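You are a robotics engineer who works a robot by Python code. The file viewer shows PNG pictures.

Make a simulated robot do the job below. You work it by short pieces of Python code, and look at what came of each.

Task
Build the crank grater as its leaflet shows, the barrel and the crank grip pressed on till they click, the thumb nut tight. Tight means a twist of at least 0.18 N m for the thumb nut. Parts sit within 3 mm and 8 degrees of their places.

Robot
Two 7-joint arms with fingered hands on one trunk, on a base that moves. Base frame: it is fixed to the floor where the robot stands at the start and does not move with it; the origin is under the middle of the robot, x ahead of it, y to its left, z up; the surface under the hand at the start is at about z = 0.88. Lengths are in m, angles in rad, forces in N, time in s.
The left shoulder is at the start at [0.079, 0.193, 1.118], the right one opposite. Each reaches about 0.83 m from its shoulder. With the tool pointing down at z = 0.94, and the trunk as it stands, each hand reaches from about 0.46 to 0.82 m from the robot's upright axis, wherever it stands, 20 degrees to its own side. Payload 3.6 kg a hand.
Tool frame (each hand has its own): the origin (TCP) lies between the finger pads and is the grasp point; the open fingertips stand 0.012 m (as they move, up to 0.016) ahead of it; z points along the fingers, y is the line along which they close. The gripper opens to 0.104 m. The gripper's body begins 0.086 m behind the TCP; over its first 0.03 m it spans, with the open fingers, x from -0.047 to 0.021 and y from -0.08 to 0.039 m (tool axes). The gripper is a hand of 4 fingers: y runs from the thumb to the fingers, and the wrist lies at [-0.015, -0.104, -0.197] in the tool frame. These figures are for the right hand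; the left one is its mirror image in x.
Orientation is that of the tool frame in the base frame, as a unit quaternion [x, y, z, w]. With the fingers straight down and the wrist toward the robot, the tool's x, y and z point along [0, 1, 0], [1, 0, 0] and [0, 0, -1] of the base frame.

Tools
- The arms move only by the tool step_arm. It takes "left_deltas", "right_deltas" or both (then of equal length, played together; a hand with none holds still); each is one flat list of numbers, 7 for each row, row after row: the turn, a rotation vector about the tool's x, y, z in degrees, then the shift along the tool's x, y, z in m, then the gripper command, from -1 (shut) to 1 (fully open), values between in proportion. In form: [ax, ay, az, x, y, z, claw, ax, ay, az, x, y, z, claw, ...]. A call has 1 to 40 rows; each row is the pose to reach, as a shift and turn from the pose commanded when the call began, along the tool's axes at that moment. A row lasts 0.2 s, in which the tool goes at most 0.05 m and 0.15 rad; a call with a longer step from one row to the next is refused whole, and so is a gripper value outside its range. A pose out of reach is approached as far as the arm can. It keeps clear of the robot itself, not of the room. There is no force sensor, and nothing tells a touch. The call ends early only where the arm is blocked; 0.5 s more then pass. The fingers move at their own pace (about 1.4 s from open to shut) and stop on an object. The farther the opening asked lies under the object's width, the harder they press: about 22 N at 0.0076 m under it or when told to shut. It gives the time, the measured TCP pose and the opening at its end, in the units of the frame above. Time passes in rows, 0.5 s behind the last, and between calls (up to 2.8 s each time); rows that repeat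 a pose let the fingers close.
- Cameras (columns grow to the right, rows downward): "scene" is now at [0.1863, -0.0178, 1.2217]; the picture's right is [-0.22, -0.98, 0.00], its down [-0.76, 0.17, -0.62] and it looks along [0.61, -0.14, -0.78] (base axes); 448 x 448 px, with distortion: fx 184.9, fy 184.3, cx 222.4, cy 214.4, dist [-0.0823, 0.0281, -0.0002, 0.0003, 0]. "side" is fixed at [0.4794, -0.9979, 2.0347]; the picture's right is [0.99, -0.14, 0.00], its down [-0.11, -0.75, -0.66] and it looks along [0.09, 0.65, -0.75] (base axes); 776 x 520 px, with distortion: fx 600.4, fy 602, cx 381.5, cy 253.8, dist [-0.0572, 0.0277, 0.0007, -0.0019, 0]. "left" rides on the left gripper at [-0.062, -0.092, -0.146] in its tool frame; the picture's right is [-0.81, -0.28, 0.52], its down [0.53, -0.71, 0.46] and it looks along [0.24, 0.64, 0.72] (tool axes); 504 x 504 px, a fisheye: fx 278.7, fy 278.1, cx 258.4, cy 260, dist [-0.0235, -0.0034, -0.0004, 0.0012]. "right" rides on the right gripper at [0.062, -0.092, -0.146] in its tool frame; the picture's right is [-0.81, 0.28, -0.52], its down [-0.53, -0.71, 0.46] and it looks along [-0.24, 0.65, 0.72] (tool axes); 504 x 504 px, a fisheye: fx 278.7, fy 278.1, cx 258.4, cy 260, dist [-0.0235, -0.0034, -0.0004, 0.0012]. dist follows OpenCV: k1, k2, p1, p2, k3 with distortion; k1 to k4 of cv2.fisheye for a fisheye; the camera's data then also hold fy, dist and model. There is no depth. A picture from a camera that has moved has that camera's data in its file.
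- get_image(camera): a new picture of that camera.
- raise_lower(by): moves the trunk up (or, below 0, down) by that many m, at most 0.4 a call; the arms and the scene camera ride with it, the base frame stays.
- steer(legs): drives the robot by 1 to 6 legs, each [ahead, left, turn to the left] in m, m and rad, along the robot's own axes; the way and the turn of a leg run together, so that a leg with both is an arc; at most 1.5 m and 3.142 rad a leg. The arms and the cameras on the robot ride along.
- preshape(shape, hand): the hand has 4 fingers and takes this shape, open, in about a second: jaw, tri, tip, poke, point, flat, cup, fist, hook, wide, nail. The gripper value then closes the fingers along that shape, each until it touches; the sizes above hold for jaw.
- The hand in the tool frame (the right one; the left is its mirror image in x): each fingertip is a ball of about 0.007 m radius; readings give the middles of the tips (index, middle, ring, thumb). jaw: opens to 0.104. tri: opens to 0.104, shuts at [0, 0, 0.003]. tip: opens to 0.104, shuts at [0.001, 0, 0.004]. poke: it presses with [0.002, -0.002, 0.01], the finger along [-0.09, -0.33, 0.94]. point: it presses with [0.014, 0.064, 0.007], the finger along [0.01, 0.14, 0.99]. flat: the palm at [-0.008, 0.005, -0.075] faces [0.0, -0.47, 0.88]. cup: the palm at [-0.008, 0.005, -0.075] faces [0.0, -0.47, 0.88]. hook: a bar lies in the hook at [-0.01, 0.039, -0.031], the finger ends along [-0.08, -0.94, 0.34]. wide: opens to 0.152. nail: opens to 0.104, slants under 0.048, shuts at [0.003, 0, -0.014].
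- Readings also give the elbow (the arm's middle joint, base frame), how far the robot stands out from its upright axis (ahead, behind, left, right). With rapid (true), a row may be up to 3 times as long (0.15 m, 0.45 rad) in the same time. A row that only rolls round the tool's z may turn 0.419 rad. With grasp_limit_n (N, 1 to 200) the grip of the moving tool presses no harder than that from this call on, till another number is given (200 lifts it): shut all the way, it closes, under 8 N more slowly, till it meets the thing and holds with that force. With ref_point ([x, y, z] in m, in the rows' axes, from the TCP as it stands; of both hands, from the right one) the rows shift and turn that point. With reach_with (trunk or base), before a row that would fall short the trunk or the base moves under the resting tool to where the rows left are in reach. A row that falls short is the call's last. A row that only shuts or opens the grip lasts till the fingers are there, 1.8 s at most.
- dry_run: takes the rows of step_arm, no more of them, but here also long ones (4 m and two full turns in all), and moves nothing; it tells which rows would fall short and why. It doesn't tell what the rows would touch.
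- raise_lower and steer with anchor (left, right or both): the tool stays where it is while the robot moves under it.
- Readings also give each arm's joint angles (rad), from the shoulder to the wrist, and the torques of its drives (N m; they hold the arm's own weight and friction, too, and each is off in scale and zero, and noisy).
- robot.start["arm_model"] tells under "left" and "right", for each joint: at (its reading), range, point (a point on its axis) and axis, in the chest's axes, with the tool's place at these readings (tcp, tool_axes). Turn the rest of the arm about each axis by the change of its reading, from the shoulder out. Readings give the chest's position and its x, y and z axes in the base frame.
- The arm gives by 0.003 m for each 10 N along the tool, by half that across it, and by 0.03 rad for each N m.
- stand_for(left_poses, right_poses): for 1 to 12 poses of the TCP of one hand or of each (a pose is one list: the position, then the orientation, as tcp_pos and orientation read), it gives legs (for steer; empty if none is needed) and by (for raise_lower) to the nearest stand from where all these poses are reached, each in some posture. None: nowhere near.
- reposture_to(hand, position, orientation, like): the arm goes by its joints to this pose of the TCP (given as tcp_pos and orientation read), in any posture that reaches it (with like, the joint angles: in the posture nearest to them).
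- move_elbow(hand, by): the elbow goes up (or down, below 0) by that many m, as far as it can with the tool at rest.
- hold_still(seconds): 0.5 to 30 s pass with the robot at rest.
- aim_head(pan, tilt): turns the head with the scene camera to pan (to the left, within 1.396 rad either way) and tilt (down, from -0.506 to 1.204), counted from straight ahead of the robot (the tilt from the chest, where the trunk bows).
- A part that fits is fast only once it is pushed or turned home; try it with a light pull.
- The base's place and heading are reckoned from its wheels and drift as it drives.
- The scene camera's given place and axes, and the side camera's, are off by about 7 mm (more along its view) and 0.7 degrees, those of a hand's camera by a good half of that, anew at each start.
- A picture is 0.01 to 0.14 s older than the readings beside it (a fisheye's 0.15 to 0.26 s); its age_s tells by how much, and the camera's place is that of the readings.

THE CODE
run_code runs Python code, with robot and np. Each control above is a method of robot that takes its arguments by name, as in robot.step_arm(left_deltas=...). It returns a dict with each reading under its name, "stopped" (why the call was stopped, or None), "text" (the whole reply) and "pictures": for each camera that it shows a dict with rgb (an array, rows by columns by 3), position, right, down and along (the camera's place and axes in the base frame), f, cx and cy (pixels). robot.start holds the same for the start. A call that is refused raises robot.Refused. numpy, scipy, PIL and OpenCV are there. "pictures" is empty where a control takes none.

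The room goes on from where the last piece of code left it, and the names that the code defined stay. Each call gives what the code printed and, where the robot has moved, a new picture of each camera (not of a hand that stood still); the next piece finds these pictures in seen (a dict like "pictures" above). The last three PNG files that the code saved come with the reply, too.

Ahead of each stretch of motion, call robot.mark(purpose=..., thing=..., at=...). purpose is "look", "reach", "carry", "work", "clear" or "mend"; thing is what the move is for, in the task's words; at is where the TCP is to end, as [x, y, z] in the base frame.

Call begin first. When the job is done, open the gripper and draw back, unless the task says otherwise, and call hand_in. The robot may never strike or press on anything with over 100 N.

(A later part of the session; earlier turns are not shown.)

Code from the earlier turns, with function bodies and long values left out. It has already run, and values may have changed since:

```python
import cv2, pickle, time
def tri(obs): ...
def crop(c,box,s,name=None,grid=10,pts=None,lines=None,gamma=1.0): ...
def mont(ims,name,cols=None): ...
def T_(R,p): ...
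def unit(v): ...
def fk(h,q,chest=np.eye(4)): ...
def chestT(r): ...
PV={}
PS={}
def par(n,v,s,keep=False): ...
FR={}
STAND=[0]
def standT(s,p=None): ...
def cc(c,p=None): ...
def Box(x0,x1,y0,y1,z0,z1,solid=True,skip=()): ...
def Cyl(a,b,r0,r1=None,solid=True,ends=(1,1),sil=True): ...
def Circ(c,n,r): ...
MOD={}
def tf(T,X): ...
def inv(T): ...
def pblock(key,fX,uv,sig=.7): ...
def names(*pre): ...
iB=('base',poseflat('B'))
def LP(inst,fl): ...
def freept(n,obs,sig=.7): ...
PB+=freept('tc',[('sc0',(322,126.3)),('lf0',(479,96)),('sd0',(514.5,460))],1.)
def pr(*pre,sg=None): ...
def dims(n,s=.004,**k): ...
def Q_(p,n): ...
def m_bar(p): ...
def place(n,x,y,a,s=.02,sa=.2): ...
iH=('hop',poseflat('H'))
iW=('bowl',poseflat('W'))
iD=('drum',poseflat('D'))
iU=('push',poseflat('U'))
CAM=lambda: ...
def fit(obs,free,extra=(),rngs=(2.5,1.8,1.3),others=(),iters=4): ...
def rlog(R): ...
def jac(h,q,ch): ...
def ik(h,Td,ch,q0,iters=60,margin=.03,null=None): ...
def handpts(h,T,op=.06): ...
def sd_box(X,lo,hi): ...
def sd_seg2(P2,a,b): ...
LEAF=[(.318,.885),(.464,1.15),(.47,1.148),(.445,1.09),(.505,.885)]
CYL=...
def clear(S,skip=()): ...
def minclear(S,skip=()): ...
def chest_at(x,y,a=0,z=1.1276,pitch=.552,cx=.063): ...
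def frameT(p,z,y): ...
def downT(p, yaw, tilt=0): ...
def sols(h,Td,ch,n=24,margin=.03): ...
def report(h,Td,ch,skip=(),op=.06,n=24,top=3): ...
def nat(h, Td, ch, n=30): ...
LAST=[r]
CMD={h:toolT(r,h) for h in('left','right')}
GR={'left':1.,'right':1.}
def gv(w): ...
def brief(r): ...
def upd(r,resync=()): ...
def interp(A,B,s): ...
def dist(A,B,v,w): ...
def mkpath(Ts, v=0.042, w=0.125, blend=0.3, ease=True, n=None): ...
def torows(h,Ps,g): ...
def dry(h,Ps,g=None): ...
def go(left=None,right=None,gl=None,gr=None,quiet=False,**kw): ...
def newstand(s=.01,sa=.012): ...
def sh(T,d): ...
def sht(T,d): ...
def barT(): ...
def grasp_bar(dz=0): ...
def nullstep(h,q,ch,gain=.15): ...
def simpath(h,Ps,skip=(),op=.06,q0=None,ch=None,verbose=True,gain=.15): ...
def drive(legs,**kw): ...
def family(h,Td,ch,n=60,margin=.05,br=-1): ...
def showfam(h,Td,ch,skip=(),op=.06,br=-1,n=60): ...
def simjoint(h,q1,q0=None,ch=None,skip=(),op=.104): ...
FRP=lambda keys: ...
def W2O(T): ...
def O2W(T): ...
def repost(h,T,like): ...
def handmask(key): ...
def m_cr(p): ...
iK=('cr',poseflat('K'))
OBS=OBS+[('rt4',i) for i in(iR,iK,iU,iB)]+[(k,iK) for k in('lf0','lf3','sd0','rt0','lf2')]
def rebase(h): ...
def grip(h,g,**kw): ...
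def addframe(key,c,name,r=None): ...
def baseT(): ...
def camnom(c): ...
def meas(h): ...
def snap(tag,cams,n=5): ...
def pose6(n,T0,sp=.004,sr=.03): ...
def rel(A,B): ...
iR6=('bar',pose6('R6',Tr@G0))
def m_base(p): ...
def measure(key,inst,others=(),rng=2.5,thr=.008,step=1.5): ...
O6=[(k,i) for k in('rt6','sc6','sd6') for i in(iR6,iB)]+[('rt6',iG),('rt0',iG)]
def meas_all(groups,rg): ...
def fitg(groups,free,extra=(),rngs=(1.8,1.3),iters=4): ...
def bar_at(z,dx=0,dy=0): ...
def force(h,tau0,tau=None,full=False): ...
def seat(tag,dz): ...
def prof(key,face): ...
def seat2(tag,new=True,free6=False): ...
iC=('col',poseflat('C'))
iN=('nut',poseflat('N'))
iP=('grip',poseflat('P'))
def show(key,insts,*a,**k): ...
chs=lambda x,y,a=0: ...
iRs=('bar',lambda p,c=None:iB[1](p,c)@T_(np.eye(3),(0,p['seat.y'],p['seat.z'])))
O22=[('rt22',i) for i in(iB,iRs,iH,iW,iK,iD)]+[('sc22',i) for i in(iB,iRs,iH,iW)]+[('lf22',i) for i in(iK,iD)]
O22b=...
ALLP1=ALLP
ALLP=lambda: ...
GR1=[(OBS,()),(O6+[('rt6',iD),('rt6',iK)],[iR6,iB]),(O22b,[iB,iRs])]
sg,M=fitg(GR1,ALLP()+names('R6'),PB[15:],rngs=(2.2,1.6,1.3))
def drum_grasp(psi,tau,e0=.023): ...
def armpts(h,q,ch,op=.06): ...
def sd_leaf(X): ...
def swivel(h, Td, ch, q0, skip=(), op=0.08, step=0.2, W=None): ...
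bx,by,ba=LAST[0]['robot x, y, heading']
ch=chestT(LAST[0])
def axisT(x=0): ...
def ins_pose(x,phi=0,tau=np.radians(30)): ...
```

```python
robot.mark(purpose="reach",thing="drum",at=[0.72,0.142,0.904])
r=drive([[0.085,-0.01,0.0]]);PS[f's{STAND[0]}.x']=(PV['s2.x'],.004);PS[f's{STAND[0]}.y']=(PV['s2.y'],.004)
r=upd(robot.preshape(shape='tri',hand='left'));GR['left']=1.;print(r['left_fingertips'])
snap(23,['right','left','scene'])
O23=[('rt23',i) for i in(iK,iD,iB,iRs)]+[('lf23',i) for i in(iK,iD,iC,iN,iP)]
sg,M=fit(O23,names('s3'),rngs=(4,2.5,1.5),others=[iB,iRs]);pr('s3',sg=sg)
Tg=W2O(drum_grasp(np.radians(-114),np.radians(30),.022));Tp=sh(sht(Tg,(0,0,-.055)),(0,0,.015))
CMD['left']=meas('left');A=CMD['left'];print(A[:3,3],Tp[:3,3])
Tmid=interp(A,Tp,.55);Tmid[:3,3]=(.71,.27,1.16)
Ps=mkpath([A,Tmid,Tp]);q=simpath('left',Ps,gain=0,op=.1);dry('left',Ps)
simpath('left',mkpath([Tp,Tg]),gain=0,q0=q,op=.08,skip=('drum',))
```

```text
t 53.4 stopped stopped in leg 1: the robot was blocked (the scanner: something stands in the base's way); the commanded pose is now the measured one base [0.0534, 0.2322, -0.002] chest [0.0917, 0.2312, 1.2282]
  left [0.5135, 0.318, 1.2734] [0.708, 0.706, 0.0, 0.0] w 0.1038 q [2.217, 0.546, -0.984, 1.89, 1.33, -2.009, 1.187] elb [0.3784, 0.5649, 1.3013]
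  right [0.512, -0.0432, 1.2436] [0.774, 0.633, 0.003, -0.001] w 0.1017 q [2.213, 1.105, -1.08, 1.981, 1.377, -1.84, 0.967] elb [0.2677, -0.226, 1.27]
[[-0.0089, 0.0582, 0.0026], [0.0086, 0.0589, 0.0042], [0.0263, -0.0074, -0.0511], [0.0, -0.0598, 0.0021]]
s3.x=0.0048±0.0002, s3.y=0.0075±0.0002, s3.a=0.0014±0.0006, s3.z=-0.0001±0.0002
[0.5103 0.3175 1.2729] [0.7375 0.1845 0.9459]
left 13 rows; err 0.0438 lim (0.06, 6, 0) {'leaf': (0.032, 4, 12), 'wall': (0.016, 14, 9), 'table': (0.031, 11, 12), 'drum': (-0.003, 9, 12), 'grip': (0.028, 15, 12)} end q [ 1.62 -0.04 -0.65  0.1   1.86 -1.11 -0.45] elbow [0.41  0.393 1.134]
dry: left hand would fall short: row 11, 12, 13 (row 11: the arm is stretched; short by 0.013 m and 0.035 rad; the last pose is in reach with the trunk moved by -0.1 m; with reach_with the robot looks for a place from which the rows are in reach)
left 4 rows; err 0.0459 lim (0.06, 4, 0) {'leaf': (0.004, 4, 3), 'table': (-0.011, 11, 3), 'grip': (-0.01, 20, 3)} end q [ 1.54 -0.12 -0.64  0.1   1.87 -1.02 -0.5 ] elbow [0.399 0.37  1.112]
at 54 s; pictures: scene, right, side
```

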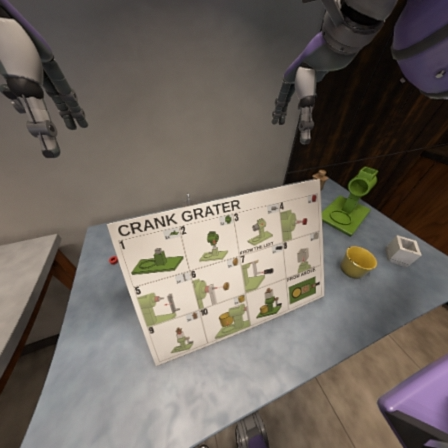

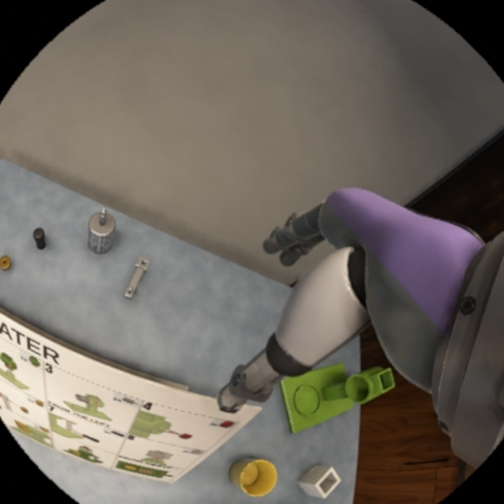

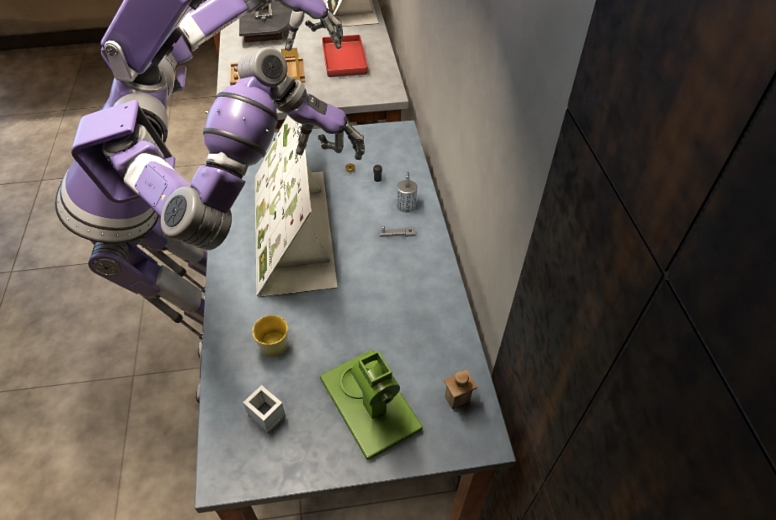

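```python
ch=chestT(LAST[0])
swivel('left',Tg,sh(ch,(.085,-.07,0)),[1.3,.27,-1.0,1.,1.9,-.7,0],('drum','table'),step=.3)
r=drive([[0.01,-0.05,0.0],[0.075,-0.02,0.0]])
```

```text
[ 1.05  0.03 -0.08  1.03  1.18 -1.29 -0.09] elb [0.41 0.36 0.99] {'leaf': (-0.007, 3), 'wall': (0.035, 14), 'grip': (0.016, 20)}
    [ 1.06 -0.12  0.2   1.03  0.92 -1.44 -0.18] elb [0.41 0.32 0.99] {'leaf': (-0.046, 3), 'wall': (0.035, 14), 'grip': (0.016, 20)}
    [ 1.09  0.18 -0.37  1.03  1.44 -1.14 -0.05] elb [0.41 0.4  1.  ] {'leaf': (0.025, 4), 'wall': (0.035, 14), 'grip': (0.016, 20)}
    [ 1.11 -0.26  0.49  1.03  0.66 -1.55 -0.29] elb [0.41 0.29 1.01] {'leaf': (-0.082, 3), 'wall': (0.035, 14), 'grip': (0.016, 20)}
    [ 1.16  0.3  -0.66  1.03  1.71 -0.98 -0.05] elb [0.42 0.43 1.01] {'leaf': (0.047, 5), 'wall': (0.035, 14), 'grip': (0.016, 20)}
    [ 1.18 -0.35  0.71  1.03  0.46 -1.61 -0.39] elb [0.42 0.26 1.02] {'leaf': (-0.085, 3), 'wall': (0.035, 14), 'grip': (0.016, 20)}
    [ 1.2  -0.37  0.77  1.03  0.41 -1.62 -0.42] elb [0.42 0.26 1.03] {'leaf': (-0.085, 3), 'wall': (0.035, 14), 'grip': (0.016, 20)}
    [ 1.26  0.4  -0.94  1.03  1.98 -0.84 -0.1 ] elb [0.43 0.45 1.04] {'wall': (0.035, 14), 'grip': (0.016, 20)}
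    [ 1.38  0.45 -1.22  1.03  2.27 -0.73 -0.2 ] elb [0.44 0.47 1.06] {'wall': (0.035, 14), 'grip': (0.016, 20)}
    [ 1.5   0.48 -1.47  1.03  2.58 -0.65 -0.34] elb [0.45 0.47 1.09] {'wall': (0.035, 14), 'grip': (0.016, 20)}
    [ 1.59  0.48 -1.67  1.03  2.83 -0.61 -0.47] elb [0.46 0.47 1.11] {'wall': (0.035, 14), 'grip': (0.016, 20)}
t 56.6 stopped None base [0.1404, 0.1656, -0.001] chest [0.1767, 0.1659, 1.2291]
  left [0.5968, 0.2502, 1.2727] [0.708, 0.706, 0.0, 0.0] w 0.102 q [2.217, 0.546, -0.984, 1.89, 1.33, -2.009, 1.187] elb [0.4619, 0.5004, 1.3012]
  right [0.5996, -0.1113, 1.241] [0.774, 0.633, 0.003, -0.001] w 0.1017 q [2.213, 1.105, -1.08, 1.981, 1.377, -1.84, 0.967] elb [0.3488, -0.2958, 1.2743]
at 57 s; pictures: scene, right, left, side
```

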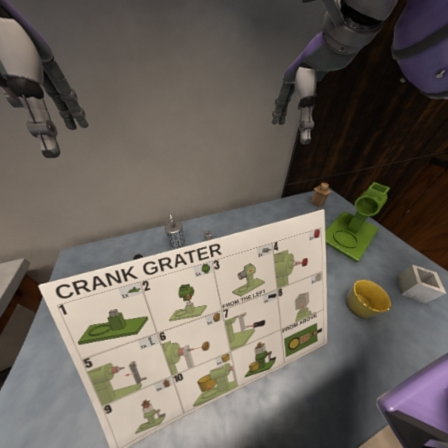

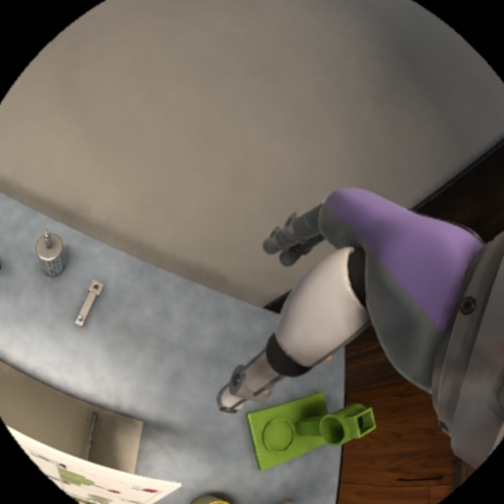

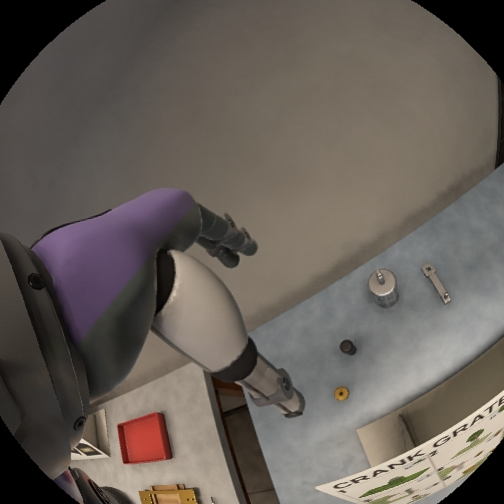

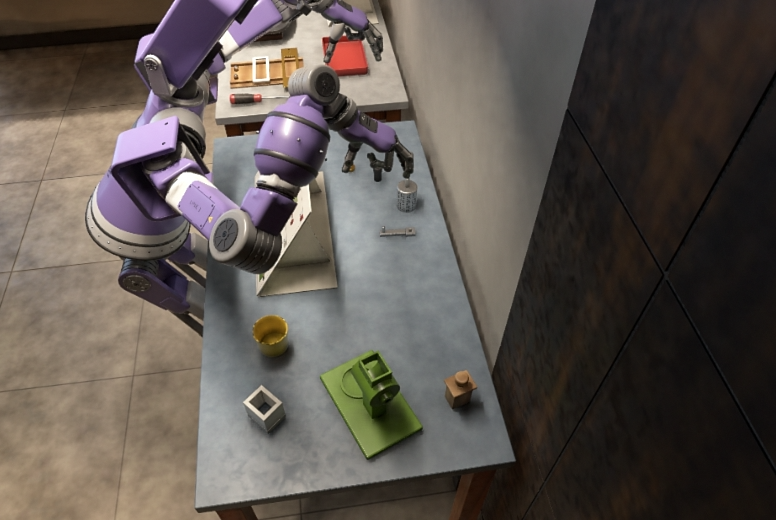

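```python
snap(24,['right','left','scene'])
O24=[('rt24',i) for i in(iK,iD,iB,iRs)]+[('lf24',i) for i in(iK,iD,iN,iP)]+[('sc24',i) for i in(iB,iRs,iH,iW)]
sg,M=fit(O24,names('s4'),rngs=(5,3,1.5),others=[iB,iRs]);pr('s4',sg=sg)
GR1=GR1[:3]+[(O24,[iB,iRs])]
sg,M=fitg(GR1,ALLP()+names('R6'),PB[15:],rngs=(1.4,));pr('left','D','drum','P','tz','s4',sg=sg)
Tg=W2O(drum_grasp(np.radians(-114),np.radians(30),.023));Tp=sh(sht(Tg,(0,0,-.06)),(0,0,.015))
CMD['left']=meas('left');A=CMD['left'];print(A[:3,3],Tp[:3,3])
Tmid=interp(A,Tp,.55);Tmid[:3,3]=(.705,.235,1.15)
Ps=mkpath([A,Tmid,Tp]);q=simpath('left',Ps,gain=0,op=.082);dry('left',Ps)
simpath('left',mkpath([Tp,Tg]),gain=0,q0=q,op=.082,skip=('drum',))
mont([show('lf24',[iD],s=400),show('rt24',[iD],s=400),show('lf24',[iK],s=400)],'a.png')
```

```text
s4.x=0.0073±0.0002, s4.y=0.0057±0.0002, s4.a=0.0029±0.0005, s4.z=-0.0000±0.0002
left.r0=-0.0039±0.0024, left.t0=0.0006±0.0016, left.r1=0.0026±0.0023, left.t1=-0.0007±0.0016, left.r2=0.0003±0.0016, left.t2=0.0032±0.0017, left.f=0.0010±0.0017, tz=0.8817±0.0018, drum.r=0.0269±0.0002, drum.h=0.0691±0.0005, drum.sr=0.0050±0.0003, drum.sh=0.1064±0.0016, drum.tr=0.0029±0.0003, drum.th=0.1182±0.0012, D.x=0.7220±0.0013, D.y=0.1482±0.0012, D.a=0.0000±0.0000, P.x=0.6597±0.0016, P.y=0.2620±0.0014, P.a=-0.0000±0.0000, s4.x=0.0073±0.0007, s4.y=0.0054±0.0007, s4.a=0.0040±0.0014, s4.z=-0.0001±0.0003
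[0.5956 0.2504 1.2719] [0.737  0.1896 0.9497]
left 12 rows; err 0.0 lim (0.05, 6, 0) {'wall': (0.013, 14, 11), 'table': (0.032, 11, 11), 'drum': (0.03, 9, 9), 'grip': (0.038, 15, 11)} end q [ 1.27  0.4  -0.7   1.01  1.82 -1.05 -0.03] elbow [0.433 0.462 1.046]
dry: every row is in reach
left 4 rows; err 0.0 lim (0.73, 2, 3) {'wall': (0.017, 14, 0), 'table': (-0.013, 11, 3), 'grip': (0.016, 20, 3)} end q [ 1.18  0.33 -0.74  1.04  1.77 -0.93 -0.05] elbow [0.421 0.441 1.021]
at 57 s; pictures: scene, side, a.png
```

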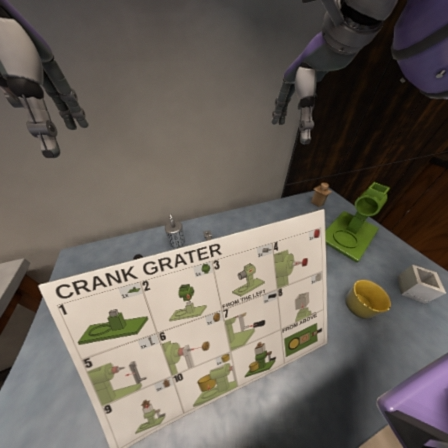

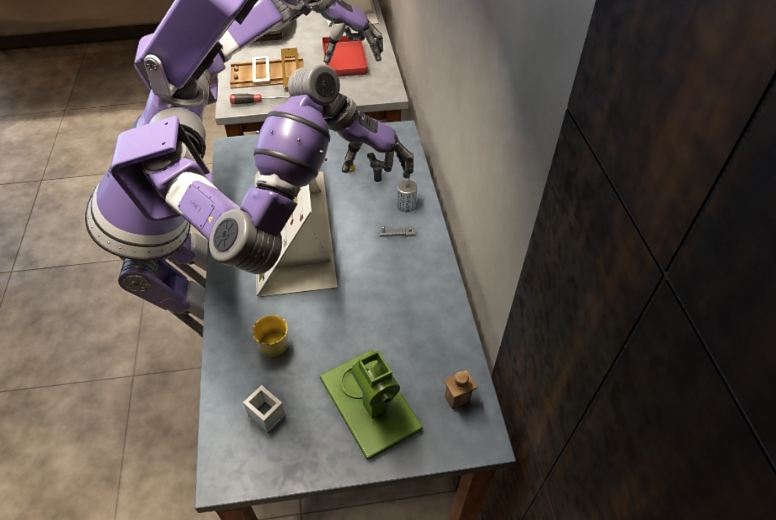

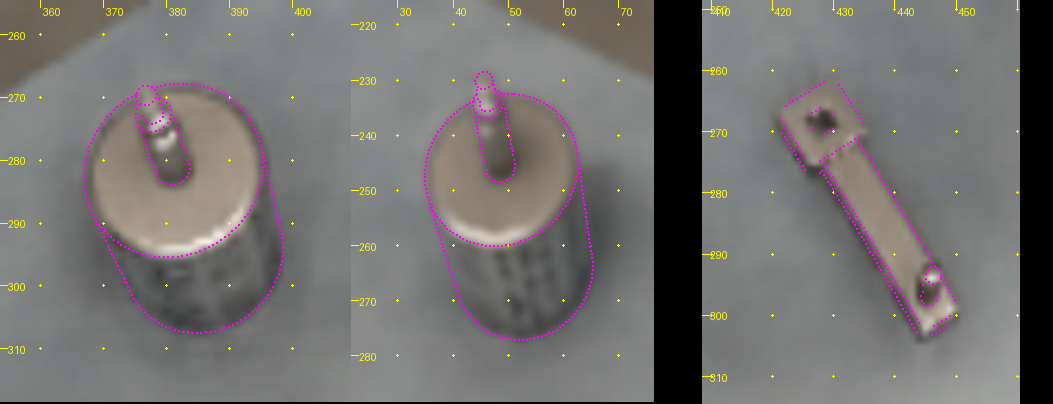

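```python
def handpts(h,T,op=.06):
    s=1 if h=='right' else -1;y=op/2+.007
    L=[(.008,y,.003,.008),(-.009,y,.004,.008),(-.025,-.007,-.052,.008),(0,-y,.002,.008),(.008,y+.008,-.03,.011),(-.03,.03,-.035,.011),(0,-y-.01,-.03,.012),(.008,.03,-.07,.016),(-.031,.03,-.07,.016),(0,-.05,-.075,.02),
       (-.013,.005,-.1,.034),(-.013,-.045,-.105,.036),(-.015,-.071,-.153,.04),(.062,-.092,-.146,.022)]
    L=np.array(L);L[:,0]*=s;return np.c_[tf(T,L[:,:3]),L[:,3]]
Tp=sh(sht(Tg,(0,0,-.052)),(0,0,.018))
Ps=mkpath([A,Tmid,Tp]);q=simpath('left',Ps,gain=0,op=.078)
if dry('left',Ps):
    m=go(left=Ps,gl=gv(.078));snap(25,['left','right','side','scene'])
    print(rel(CMD['left'],meas('left')))
    show('lf25',[iD],s=700,pad=30,name='a.png')
```

```text
left 12 rows; err 0.0 lim (0.05, 6, 0) {'wall': (0.018, 19, 11), 'table': (0.044, 14, 11), 'drum': (0.024, 9, 9), 'grip': (0.039, 15, 11)} end q [ 1.26  0.4  -0.7   1.04  1.81 -1.03 -0.02] elbow [0.432 0.462 1.044]
dry: every row is in reach
left t 59.5 pos [0.7377, 0.1818, 0.95] off(tool,mm) [-1.1  3.8 -0.7] deg [ 0.03 -0.1  -0.19] w 0.0799 q [1.293, 0.421, -0.777, 1.035, 1.873, -1.002, -0.017] elb [0.438, 0.4648, 1.0519] chest [0.1778, 0.165, 1.2273]
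[-1.5  2.2  0.2  0.1  0.1 -0.1]
at 59 s; pictures: scene, left, side, a.png
```

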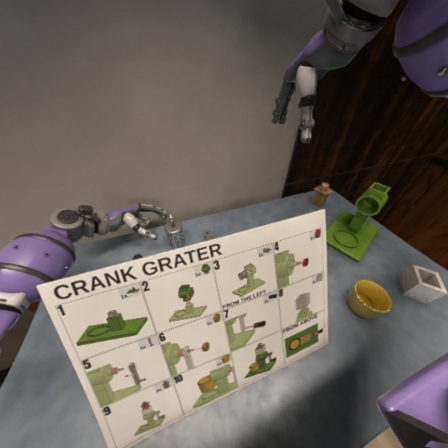

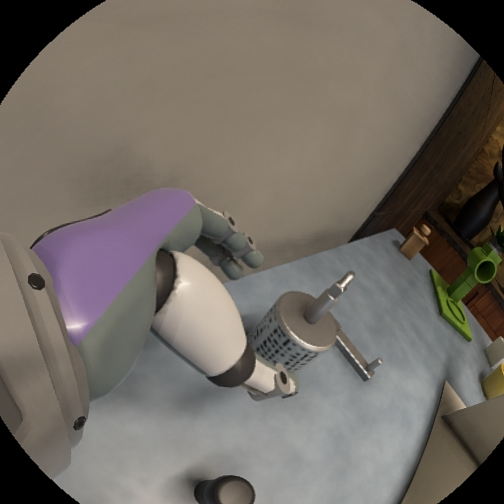

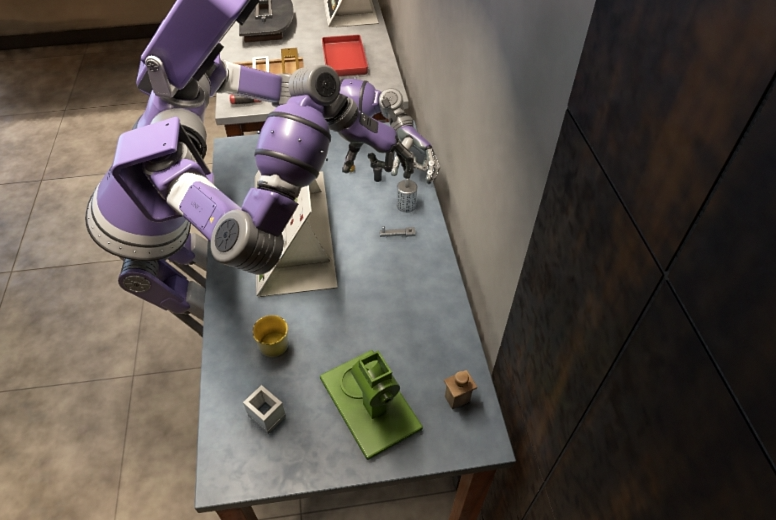

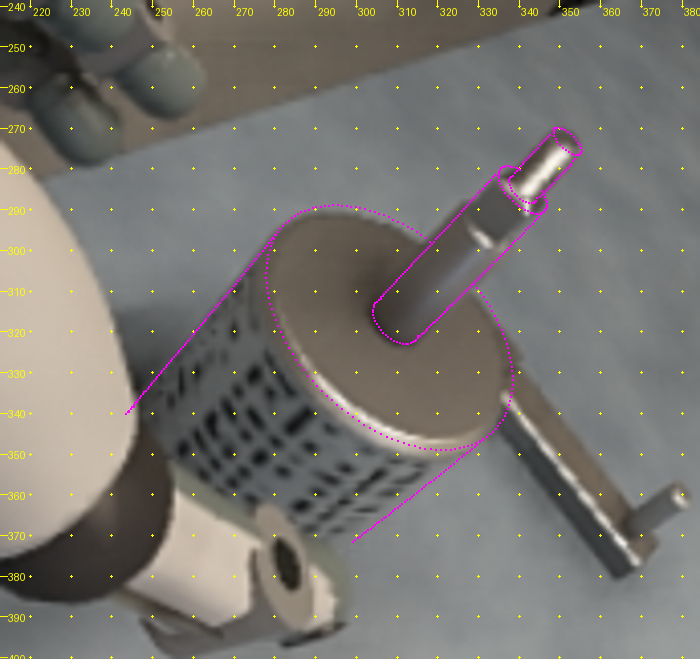

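```python
dims('drum',sh0=.099,sq=.0035,s=.001);par('drum.sh',.107,.002);par('D.a',0.3,.5);par('drum.rt',.0255,.001)
def m_drum(p):
    q=Q_(p,'drum');return [Cyl((0,0,0),(0,0,q('h')-.001),q('r'),ends=(1,0)),Circ((0,0,q('h')),(0,0,1),q('rt')),Cyl((0,0,q('h')),(0,0,q('sh0')),q('sr')),Box(-q('sq'),q('sq'),-q('sq'),q('sq'),q('sh0'),q('sh')),Cyl((0,0,q('sh')),(0,0,q('th')),q('tr'))]
MOD['drum']=m_drum
crop(FR['lf25'],(298,262,366,330),14,'a.png',gamma=.8)
ims=[]
for a in(0,.3,.6,.9,1.2):
    PV['D.a']=a;ims.append(show('lf25',[iD],box=(318,264,362,308),s=8))
mont(ims,'b.png',3)
mont([show('lf25',[i],s=350,pad=8) for i in(iK,iP,iU,iRs,iB,iW)],'c.png',3)
```

```text
at 59 s; pictures: a.png, b.png, c.png
```

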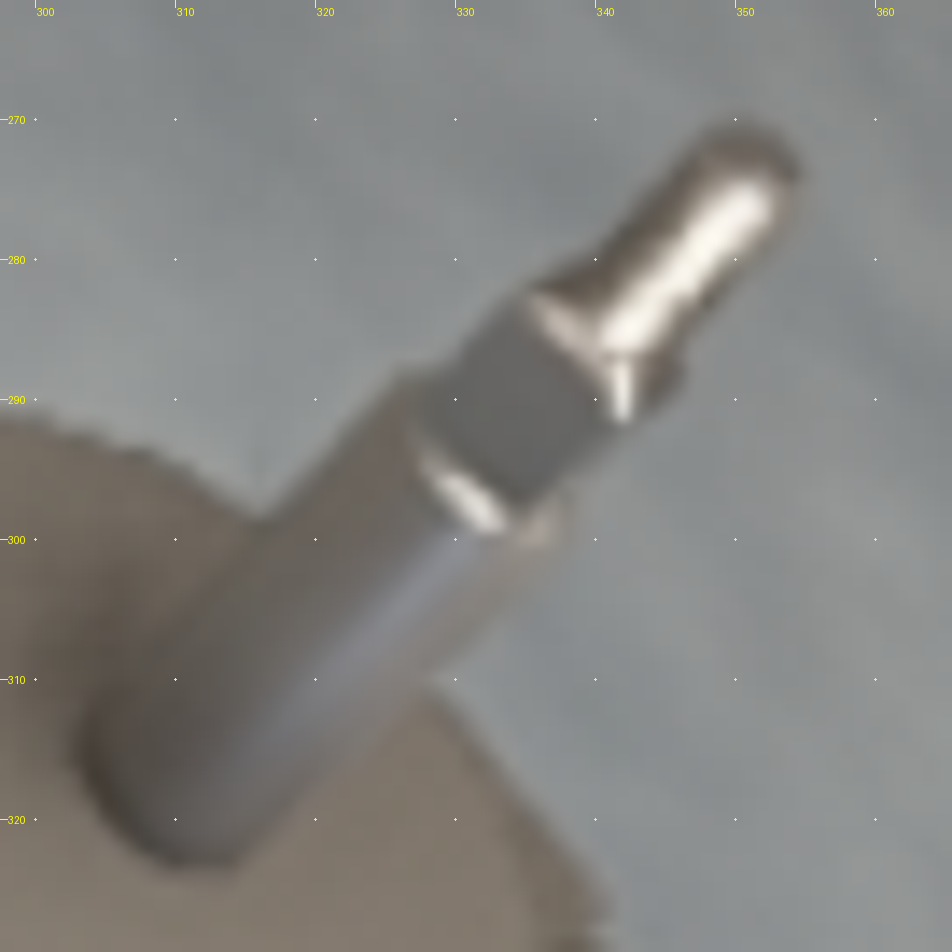

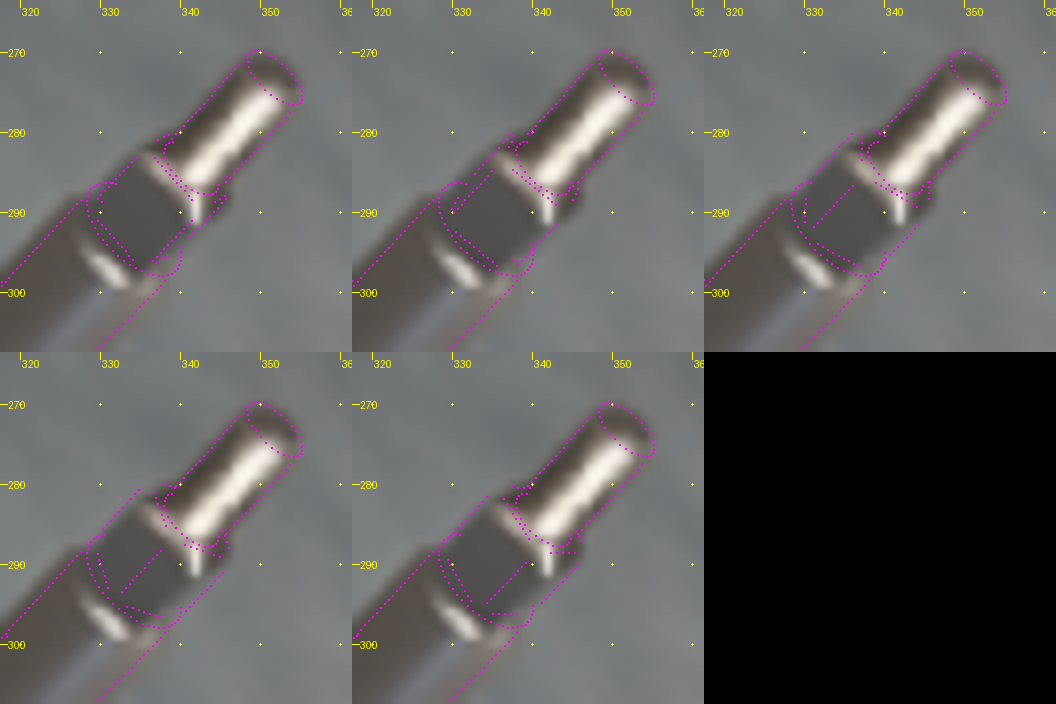

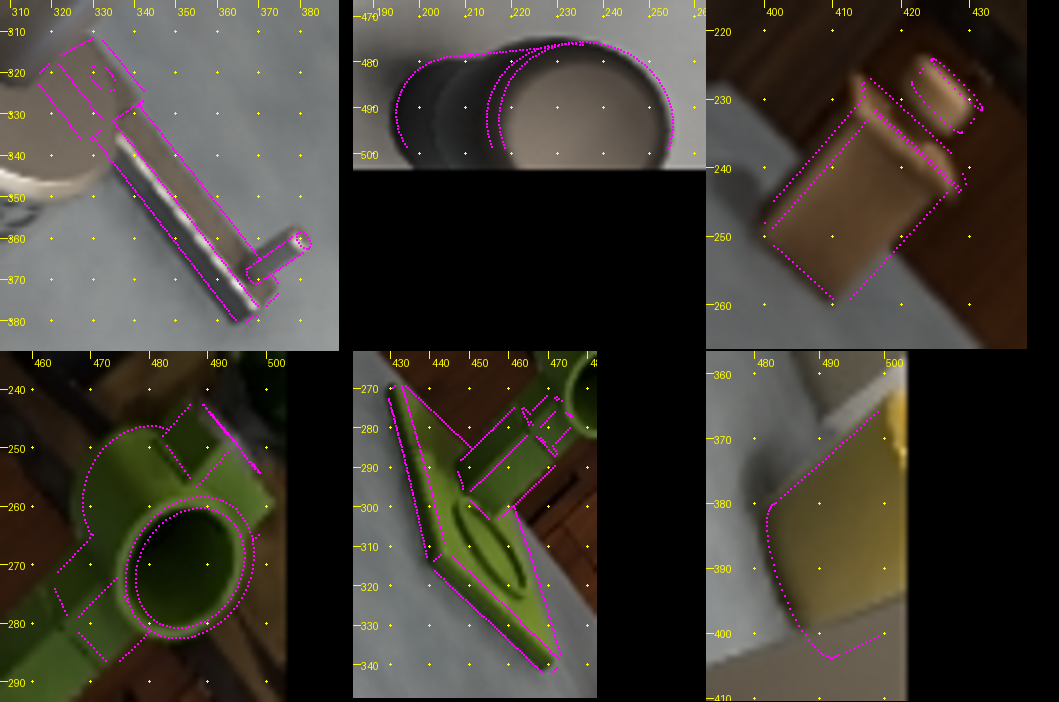

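```python
par('D.a',-.1,.2);PV['drum.sh0']=.0975;PV['drum.sh']=.106;PV['drum.r']=.0263
O25=[('lf25',i) for i in(iD,iK,iU,iRs,iB)]
GR1=GR1[:4]+[(O25,[iD,iB,iRs])]
sg,M=fitg(GR1,ALLP()+names('R6'),PB[15:],rngs=(2.5,1.8,1.3));pr('left','right','tz','s4',sg=sg);pr('D','drum','P','cr','K',sg=sg);pr('B','base','bar','seat')
mont([show('lf25',[iD],s=700,pad=10),show('lf25',[iD],box=(318,264,362,308),s=12)],'a.png')
Tg=W2O(drum_grasp(np.radians(-114),np.radians(30),.023));print(rel(meas('left'),Tg))
```

```text
left.r0=-0.0046±0.0013, left.t0=0.0019±0.0011, left.r1=0.0042±0.0017, left.t1=-0.0004±0.0012, left.r2=0.0001±0.0013, left.t2=0.0030±0.0012, left.f=0.0024±0.0015, right.r0=0.0004±0.0012, right.t0=0.0004±0.0009, right.r1=-0.0013±0.0011, right.t1=0.0016±0.0009, right.r2=-0.0061±0.0011, right.t2=0.0009±0.0009, right.f=0.0005±0.0011, tz=0.8804±0.0009, s4.x=0.0068±0.0006, s4.y=0.0053±0.0007, s4.a=0.0038±0.0013, s4.z=-0.0000±0.0003
drum.r=0.0266±0.0002, drum.h=0.0698±0.0003, drum.sr=0.0055±0.0002, drum.sh=0.1070±0.0007, drum.tr=0.0026±0.0002, drum.th=0.1200±0.0005, D.x=0.7205±0.0012, D.y=0.1466±0.0010, D.a=-0.0429±0.1310, cr.hx=0.0116±0.0002, cr.hy=0.0119±0.0002, cr.hh=0.0095±0.0005, cr.sq=0.0044±0.0004, cr.L=0.0803±0.0006, cr.w=0.0070±0.0001, cr.h=0.0096±0.0003, cr.pl=0.0706±0.0005, cr.pr=0.0031±0.0003, cr.ph=0.0283±0.0007, K.x=0.7132±0.0011, K.y=0.0443±0.0009, K.a=3.0810±0.0051, P.x=0.6584±0.0014, P.y=0.2603±0.0012, P.a=-0.0000±0.0000, drum.sh0=0.0986±0.0005, drum.sq=0.0036±0.0004, drum.rt=0.0261±0.0003
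B.x=0.5538, B.y=-0.4375, B.a=-1.1938, base.x0=-0.1251, base.x1=0.0835, base.w=0.0646, base.h=0.0132, base.px=0.0194, base.py=0.0165, base.ph=0.0758, base.gx=0.0112, base.gy=0.0088, base.gh=0.0993, base.rc=-0.0664, base.ri=0.0338, base.rh=0.0026, bar.fx=0.0203, bar.fy=0.0167, bar.H=0.0575, bar.R=0.0324, bar.x0=-0.0333, bar.x1=0.0408, bar.cx0=-0.0240, bar.cx1=0.0275, bar.cy=0.0208, bar.ct=0.1076, bar.cw=0.0037, bar.br=0.0118, bar.bx=0.0512, bar.ri=0.0274, bar.hr=0.0050, base.ro=0.0374, seat.z=0.0786, seat.y=0.0003
[17.2 -2.5 63.1 -0.1 -0.1  0.1]
at 59 s; pictures: a.png
```

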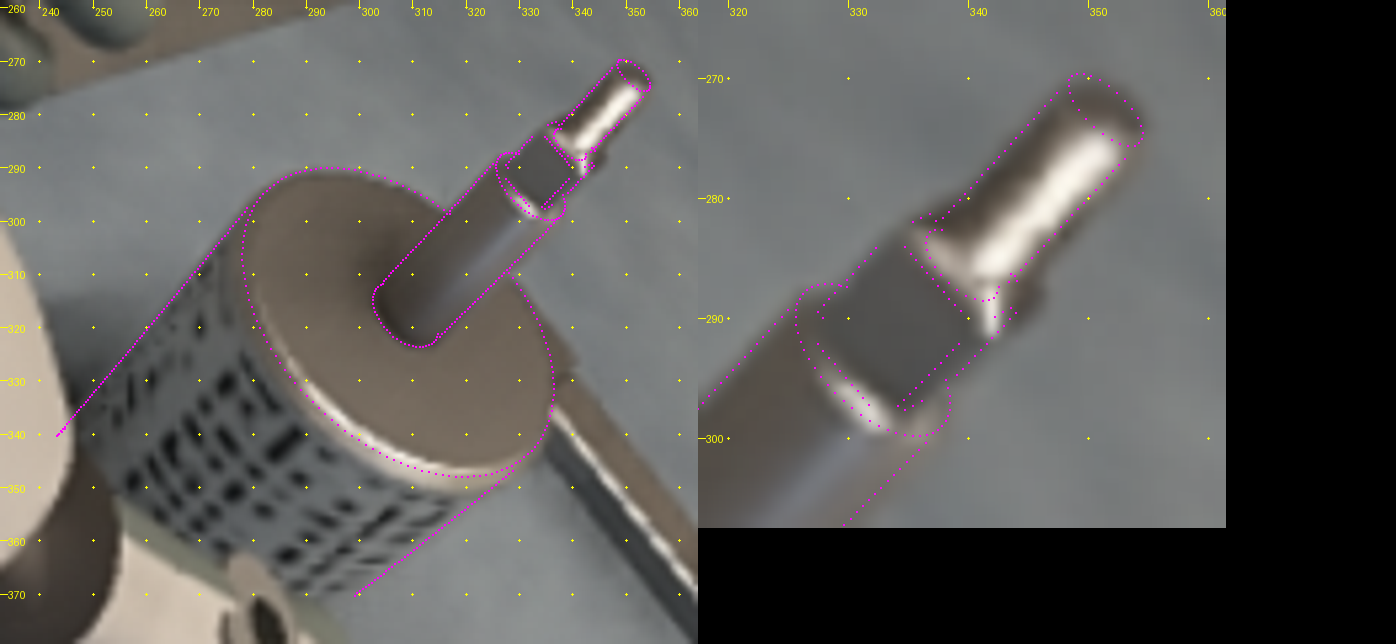

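```python
Tg=W2O(drum_grasp(np.radians(-114),np.radians(30),.023));Tg=sh(Tg,-.0025*unit([Tg[0,2],Tg[1,2],0]))
Ps=mkpath([CMD['left'],sh(sht(Tg,(0,0,-.015)),(0,0,.002)),Tg],v=.018);simpath('left',Ps,gain=0,op=.075,skip=('drum',))
m=go(left=Ps,gl=gv(.075));print(rel(Tg,meas('left')))
snap(26,['left']);show('lf26',[iD],s=600,pad=30,name='a.png')
```

```text
left 6 rows; err 0.0 lim (0.76, 2, 5) {'wall': (0.02, 19, 0), 'table': (-0.001, 14, 5), 'grip': (0.015, 20, 5)} end q [ 1.2   0.36 -0.81  1.05  1.84 -0.9  -0.05] elbow [0.424 0.448 1.024]
left t 61.1 pos [0.7162, 0.1413, 0.9061] off(tool,mm) [-3.   1.3 -0.2] deg [-0.04  0.11 -0.07] w 0.0757 q [1.213, 0.361, -0.824, 1.049, 1.848, -0.892, -0.049] elb [0.4279, 0.4462, 1.0284] chest [0.1782, 0.1641, 1.2276]
[-2.6  1.   0.9  0.1  0.1 -0.1]
at 61 s; pictures: scene, left, side, a.png
```

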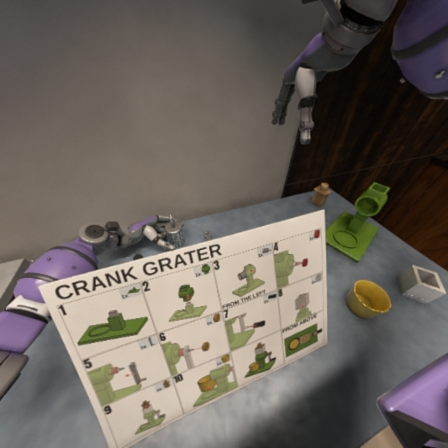

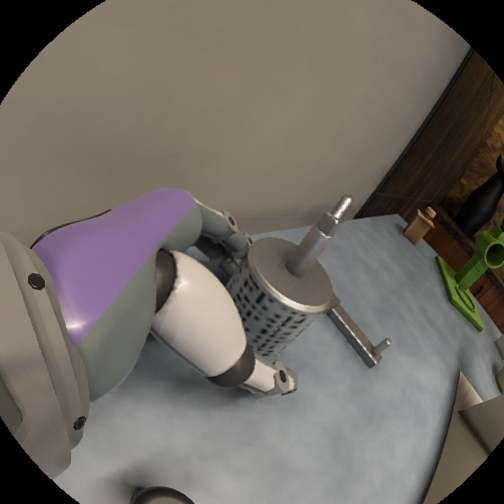

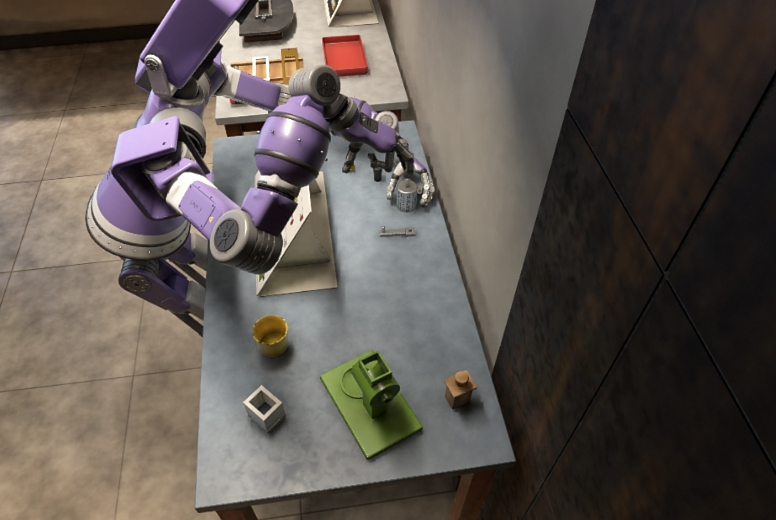

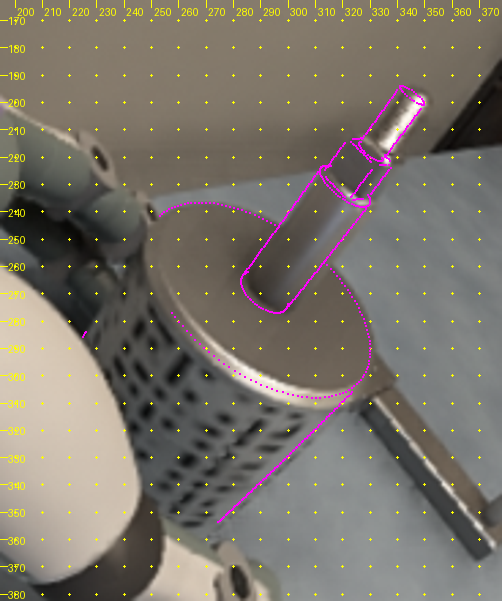

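```python
A=sht(CMD['left'],(.001,-.001,-.0012))
m=go(left=[A],gl=gv(.068),quiet=True);m=grip('left',-1);print(m['left_fingertips'])
snap(27,['left'])
robot.mark(purpose="carry",thing="drum",at=[0.535,-0.385,1.017])
A=CMD['left'];Ps=mkpath([A,sh(A,(-.005,0,.07))],v=.025);m=go(left=Ps);print(m['left_fingertips'])
snap(28,['left','right','scene'])
T0=iD[1](PV,None);GD0=inv(O2W(FR['lf26']['tool']['left']))@T0
iD28=('drum',pose6('D28',O2W(meas('left'))@inv(O2W(FR['lf27']['tool']['left']))@T0))
mont([show('lf27',[iD],s=600,pad=30),show('lf28',[iD28],s=600,pad=30)],'a.png')
```

```text
left t 63.2 pos [0.7189, 0.1437, 0.9061] off(tool,mm) [-2.3  3.8 -1.9] deg [-0.04  0.06 -0.18] w 0.0441 q [1.215, 0.363, -0.819, 1.042, 1.85, -0.897, -0.056] elb [0.4264, 0.4515, 1.0288] chest [0.1782, 0.1642, 1.2276]
[[-0.0098, 0.0304, 0.0046], [0.0087, 0.0308, 0.0039], [0.0245, -0.007, -0.0616], [0.0004, -0.032, 0.0029]]
left t 64.5 pos [0.7123, 0.1455, 0.9752] off(tool,mm) [-1.   1.6 -2.3] deg [-0.1  -0.07 -0.1 ] w 0.0432 q [1.272, 0.452, -0.829, 1.257, 1.785, -0.901, 0.19] elb [0.4312, 0.4754, 1.0468] chest [0.1782, 0.1641, 1.2276]
[[-0.0098, 0.0304, 0.0046], [0.0087, 0.0308, 0.0039], [0.0267, -0.0048, -0.0658], [0.0004, -0.032, 0.0029]]
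at 65 s; pictures: scene, left, side, a.png
```

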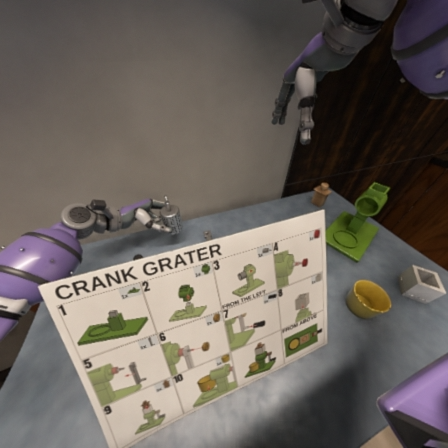

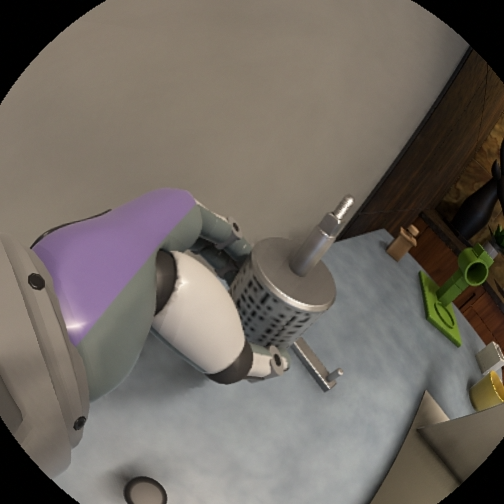

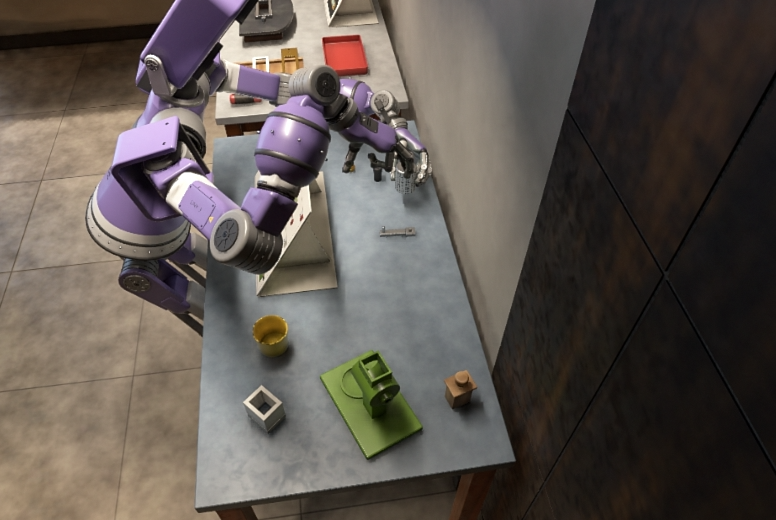

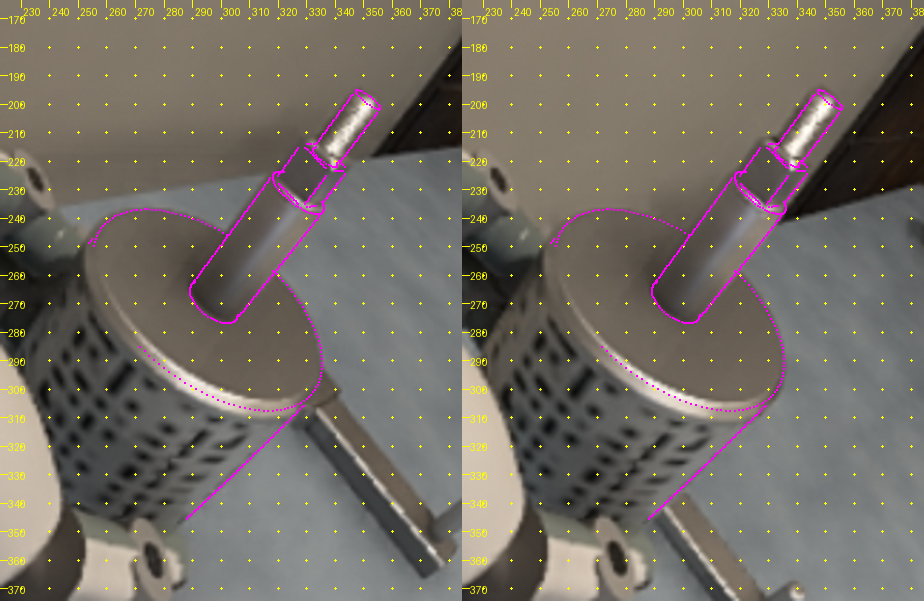

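```python
A=CMD['left'];bx,by,ba=LAST[0]['robot x, y, heading']
Ttr=frameT((bx+.50,by+.10,1.255),(.15,-.35,-.92),(1,0,0))
Ps=mkpath([A,sh(A,(-.015,.02,.13)),Ttr]);q=simpath('left',Ps,gain=0,op=.055,skip=('drum',));dry('left',Ps)
print(tf(Ttr@GD0,np.array([[0,0,0],[0,0,.12]])))
for x,y,yaw in((-.07,.78,-.35),(-.07,.78,-.55),(0,.88,-.55)):
    print(x,y,yaw);swivel('right',downT((PV['C.x'],PV['C.y'],.892),yaw),chs(x,y),[1.3,1.,-1.,1.4,.8,-1.1,1.],('table',),.04,step=.4,W=np.eye(4))
```

```text
left 12 rows; err 0.0 lim (0.43, 6, 11) {'wall': (0.044, 19, 0)} end q [ 2.05  0.82 -0.96  2.02  1.26 -1.57  1.28] elbow [0.426 0.568 1.254]
dry: every row is in reach
[[0.6418 0.2809 1.2355]
 [0.6323 0.205  1.328 ]]
-0.07 0.78 -0.35
    [ 1.29  0.19  0.25  0.93 -0.09 -1.18  0.03] elb [0.24 0.52 1.05] {}
    [ 1.28  0.39 -0.16  0.93  0.22 -1.16  0.25] elb [0.23 0.47 1.05] {}
    [ 1.38  0.02  0.65  0.93 -0.4  -1.13 -0.2 ] elb [0.26 0.56 1.06] {}
    [ 1.35  0.56 -0.58  0.93  0.51 -1.09  0.46] elb [0.22 0.44 1.08] {'leaf': (0.054, 6)}
    [ 1.52 -0.11  1.07  0.93 -0.71 -1.02 -0.4 ] elb [0.27 0.6  1.09] {}
    [ 1.51  0.68 -1.03  0.93  0.78 -0.98  0.63] elb [0.22 0.41 1.11] {'leaf': (0.046, 6)}
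    [ 1.71 -0.16  1.49  0.93 -1.   -0.86 -0.57] elb [0.29 0.61 1.14] {}
    [ 1.71  0.73 -1.49  0.93  1.03 -0.84  0.77] elb [0.23 0.4  1.15] {'leaf': (0.044, 6)}
    [ 1.89 -0.14  1.91  0.93 -1.3  -0.68 -0.69] elb [0.3  0.6  1.18] {}
    [ 1.91  0.7  -1.95  0.93  1.28 -0.69  0.86] elb [0.24 0.41 1.19] {'leaf': (0.047, 6)}
    [ 2.05 -0.05  2.31  0.93 -1.64 -0.48 -0.72] elb [0.3  0.58 1.22] {}
    [ 2.08  0.61 -2.39  0.93  1.57 -0.52  0.91] elb [0.26 0.42 1.22] {'leaf': (0.054, 6)}
    [ 2.11  0.58 -2.51  0.93  1.67 -0.47  0.9 ] elb [0.26 0.43 1.23] {'leaf': (0.056, 6)}
    [ 2.12  0.03  2.53  0.93 -1.91 -0.37 -0.67] elb [0.3  0.56 1.24] {}
-0.07 0.78 -0.55
    [ 1.3   0.16  0.24  0.93 -0.25 -1.19  0.27] elb [0.24 0.53 1.05] {}
    [ 1.29  0.35 -0.17  0.93  0.07 -1.21  0.49] elb [0.23 0.49 1.05] {}
    [ 1.38 -0.02  0.64  0.93 -0.57 -1.11  0.06] elb [0.26 0.58 1.06] {}
    [ 1.37  0.52 -0.59  0.93  0.37 -1.17  0.7 ] elb [0.23 0.45 1.08] {}
    [ 1.52 -0.14  1.06  0.93 -0.88 -0.97 -0.12] elb [0.27 0.61 1.09] {}
    [ 1.51  0.64 -1.03  0.93  0.65 -1.08  0.87] elb [0.23 0.42 1.11] {}
    [ 1.7  -0.2   1.48  0.93 -1.18 -0.8  -0.25] elb [0.29 0.62 1.14] {}
    [ 1.71  0.69 -1.49  0.93  0.91 -0.96  1.02] elb [0.24 0.41 1.15] {'leaf': (0.058, 6)}
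    [ 1.89 -0.18  1.9   0.93 -1.5  -0.61 -0.32] elb [0.3  0.62 1.18] {}
    [ 1.91  0.66 -1.95  0.93  1.16 -0.81  1.13] elb [0.25 0.42 1.19] {}
    [ 2.03 -0.1   2.26  0.93 -1.88 -0.44 -0.28] elb [0.3  0.6  1.21] {}
    [ 2.07  0.57 -2.4   0.93  1.45 -0.64  1.2 ] elb [0.26 0.44 1.22] {}
    [ 2.11  0.53 -2.52  0.93  1.55 -0.59  1.21] elb [0.27 0.44 1.23] {}
    [ 2.12 -0.    2.53  0.93 -2.31 -0.32 -0.09] elb [0.3  0.57 1.24] {}
0 0.88 -0.55
    [ 1.1   0.4   0.24  1.16  0.05 -1.29  0.16] elb [0.26 0.56 1.02] {}
    [ 1.2   0.18  0.6   1.16 -0.25 -1.26 -0.11] elb [0.29 0.62 1.02] {}
    [ 1.09  0.63 -0.14  1.16  0.34 -1.24  0.42] elb [0.24 0.51 1.04] {}
    [ 1.37  0.01  0.97  1.16 -0.53 -1.16 -0.36] elb [0.32 0.66 1.05] {}
    [ 1.18  0.83 -0.55  1.16  0.59 -1.14  0.64] elb [0.23 0.47 1.08] {}
    [ 1.58 -0.08  1.36  1.16 -0.8  -1.01 -0.58] elb [0.35 0.69 1.1 ] {}
    [ 1.38  0.96 -1.    1.16  0.79 -1.01  0.81] elb [0.23 0.45 1.12] {}
    [ 1.65  1.01 -1.47  1.16  0.95 -0.89  0.94] elb [0.24 0.44 1.16] {}
    [ 1.82 -0.09  1.75  1.16 -1.04 -0.81 -0.78] elb [0.37 0.69 1.16] {}
    [ 1.92  0.99 -1.94  1.16  1.11 -0.75  1.06] elb [0.25 0.44 1.2 ] {}
    [ 2.04 -0.    2.15  1.16 -1.29 -0.57 -0.93] elb [0.37 0.66 1.22] {}
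    [ 2.16  0.9  -2.4   1.16  1.29 -0.58  1.16] elb [0.27 0.46 1.23] {}
    [ 2.21  0.86 -2.52  1.16  1.34 -0.53  1.19] elb [0.27 0.46 1.24] {}
    [ 2.2   0.16  2.51  1.16 -1.59 -0.32 -1.01] elb [0.36 0.62 1.26] {}
at 65 s; pictures: scene, side
```

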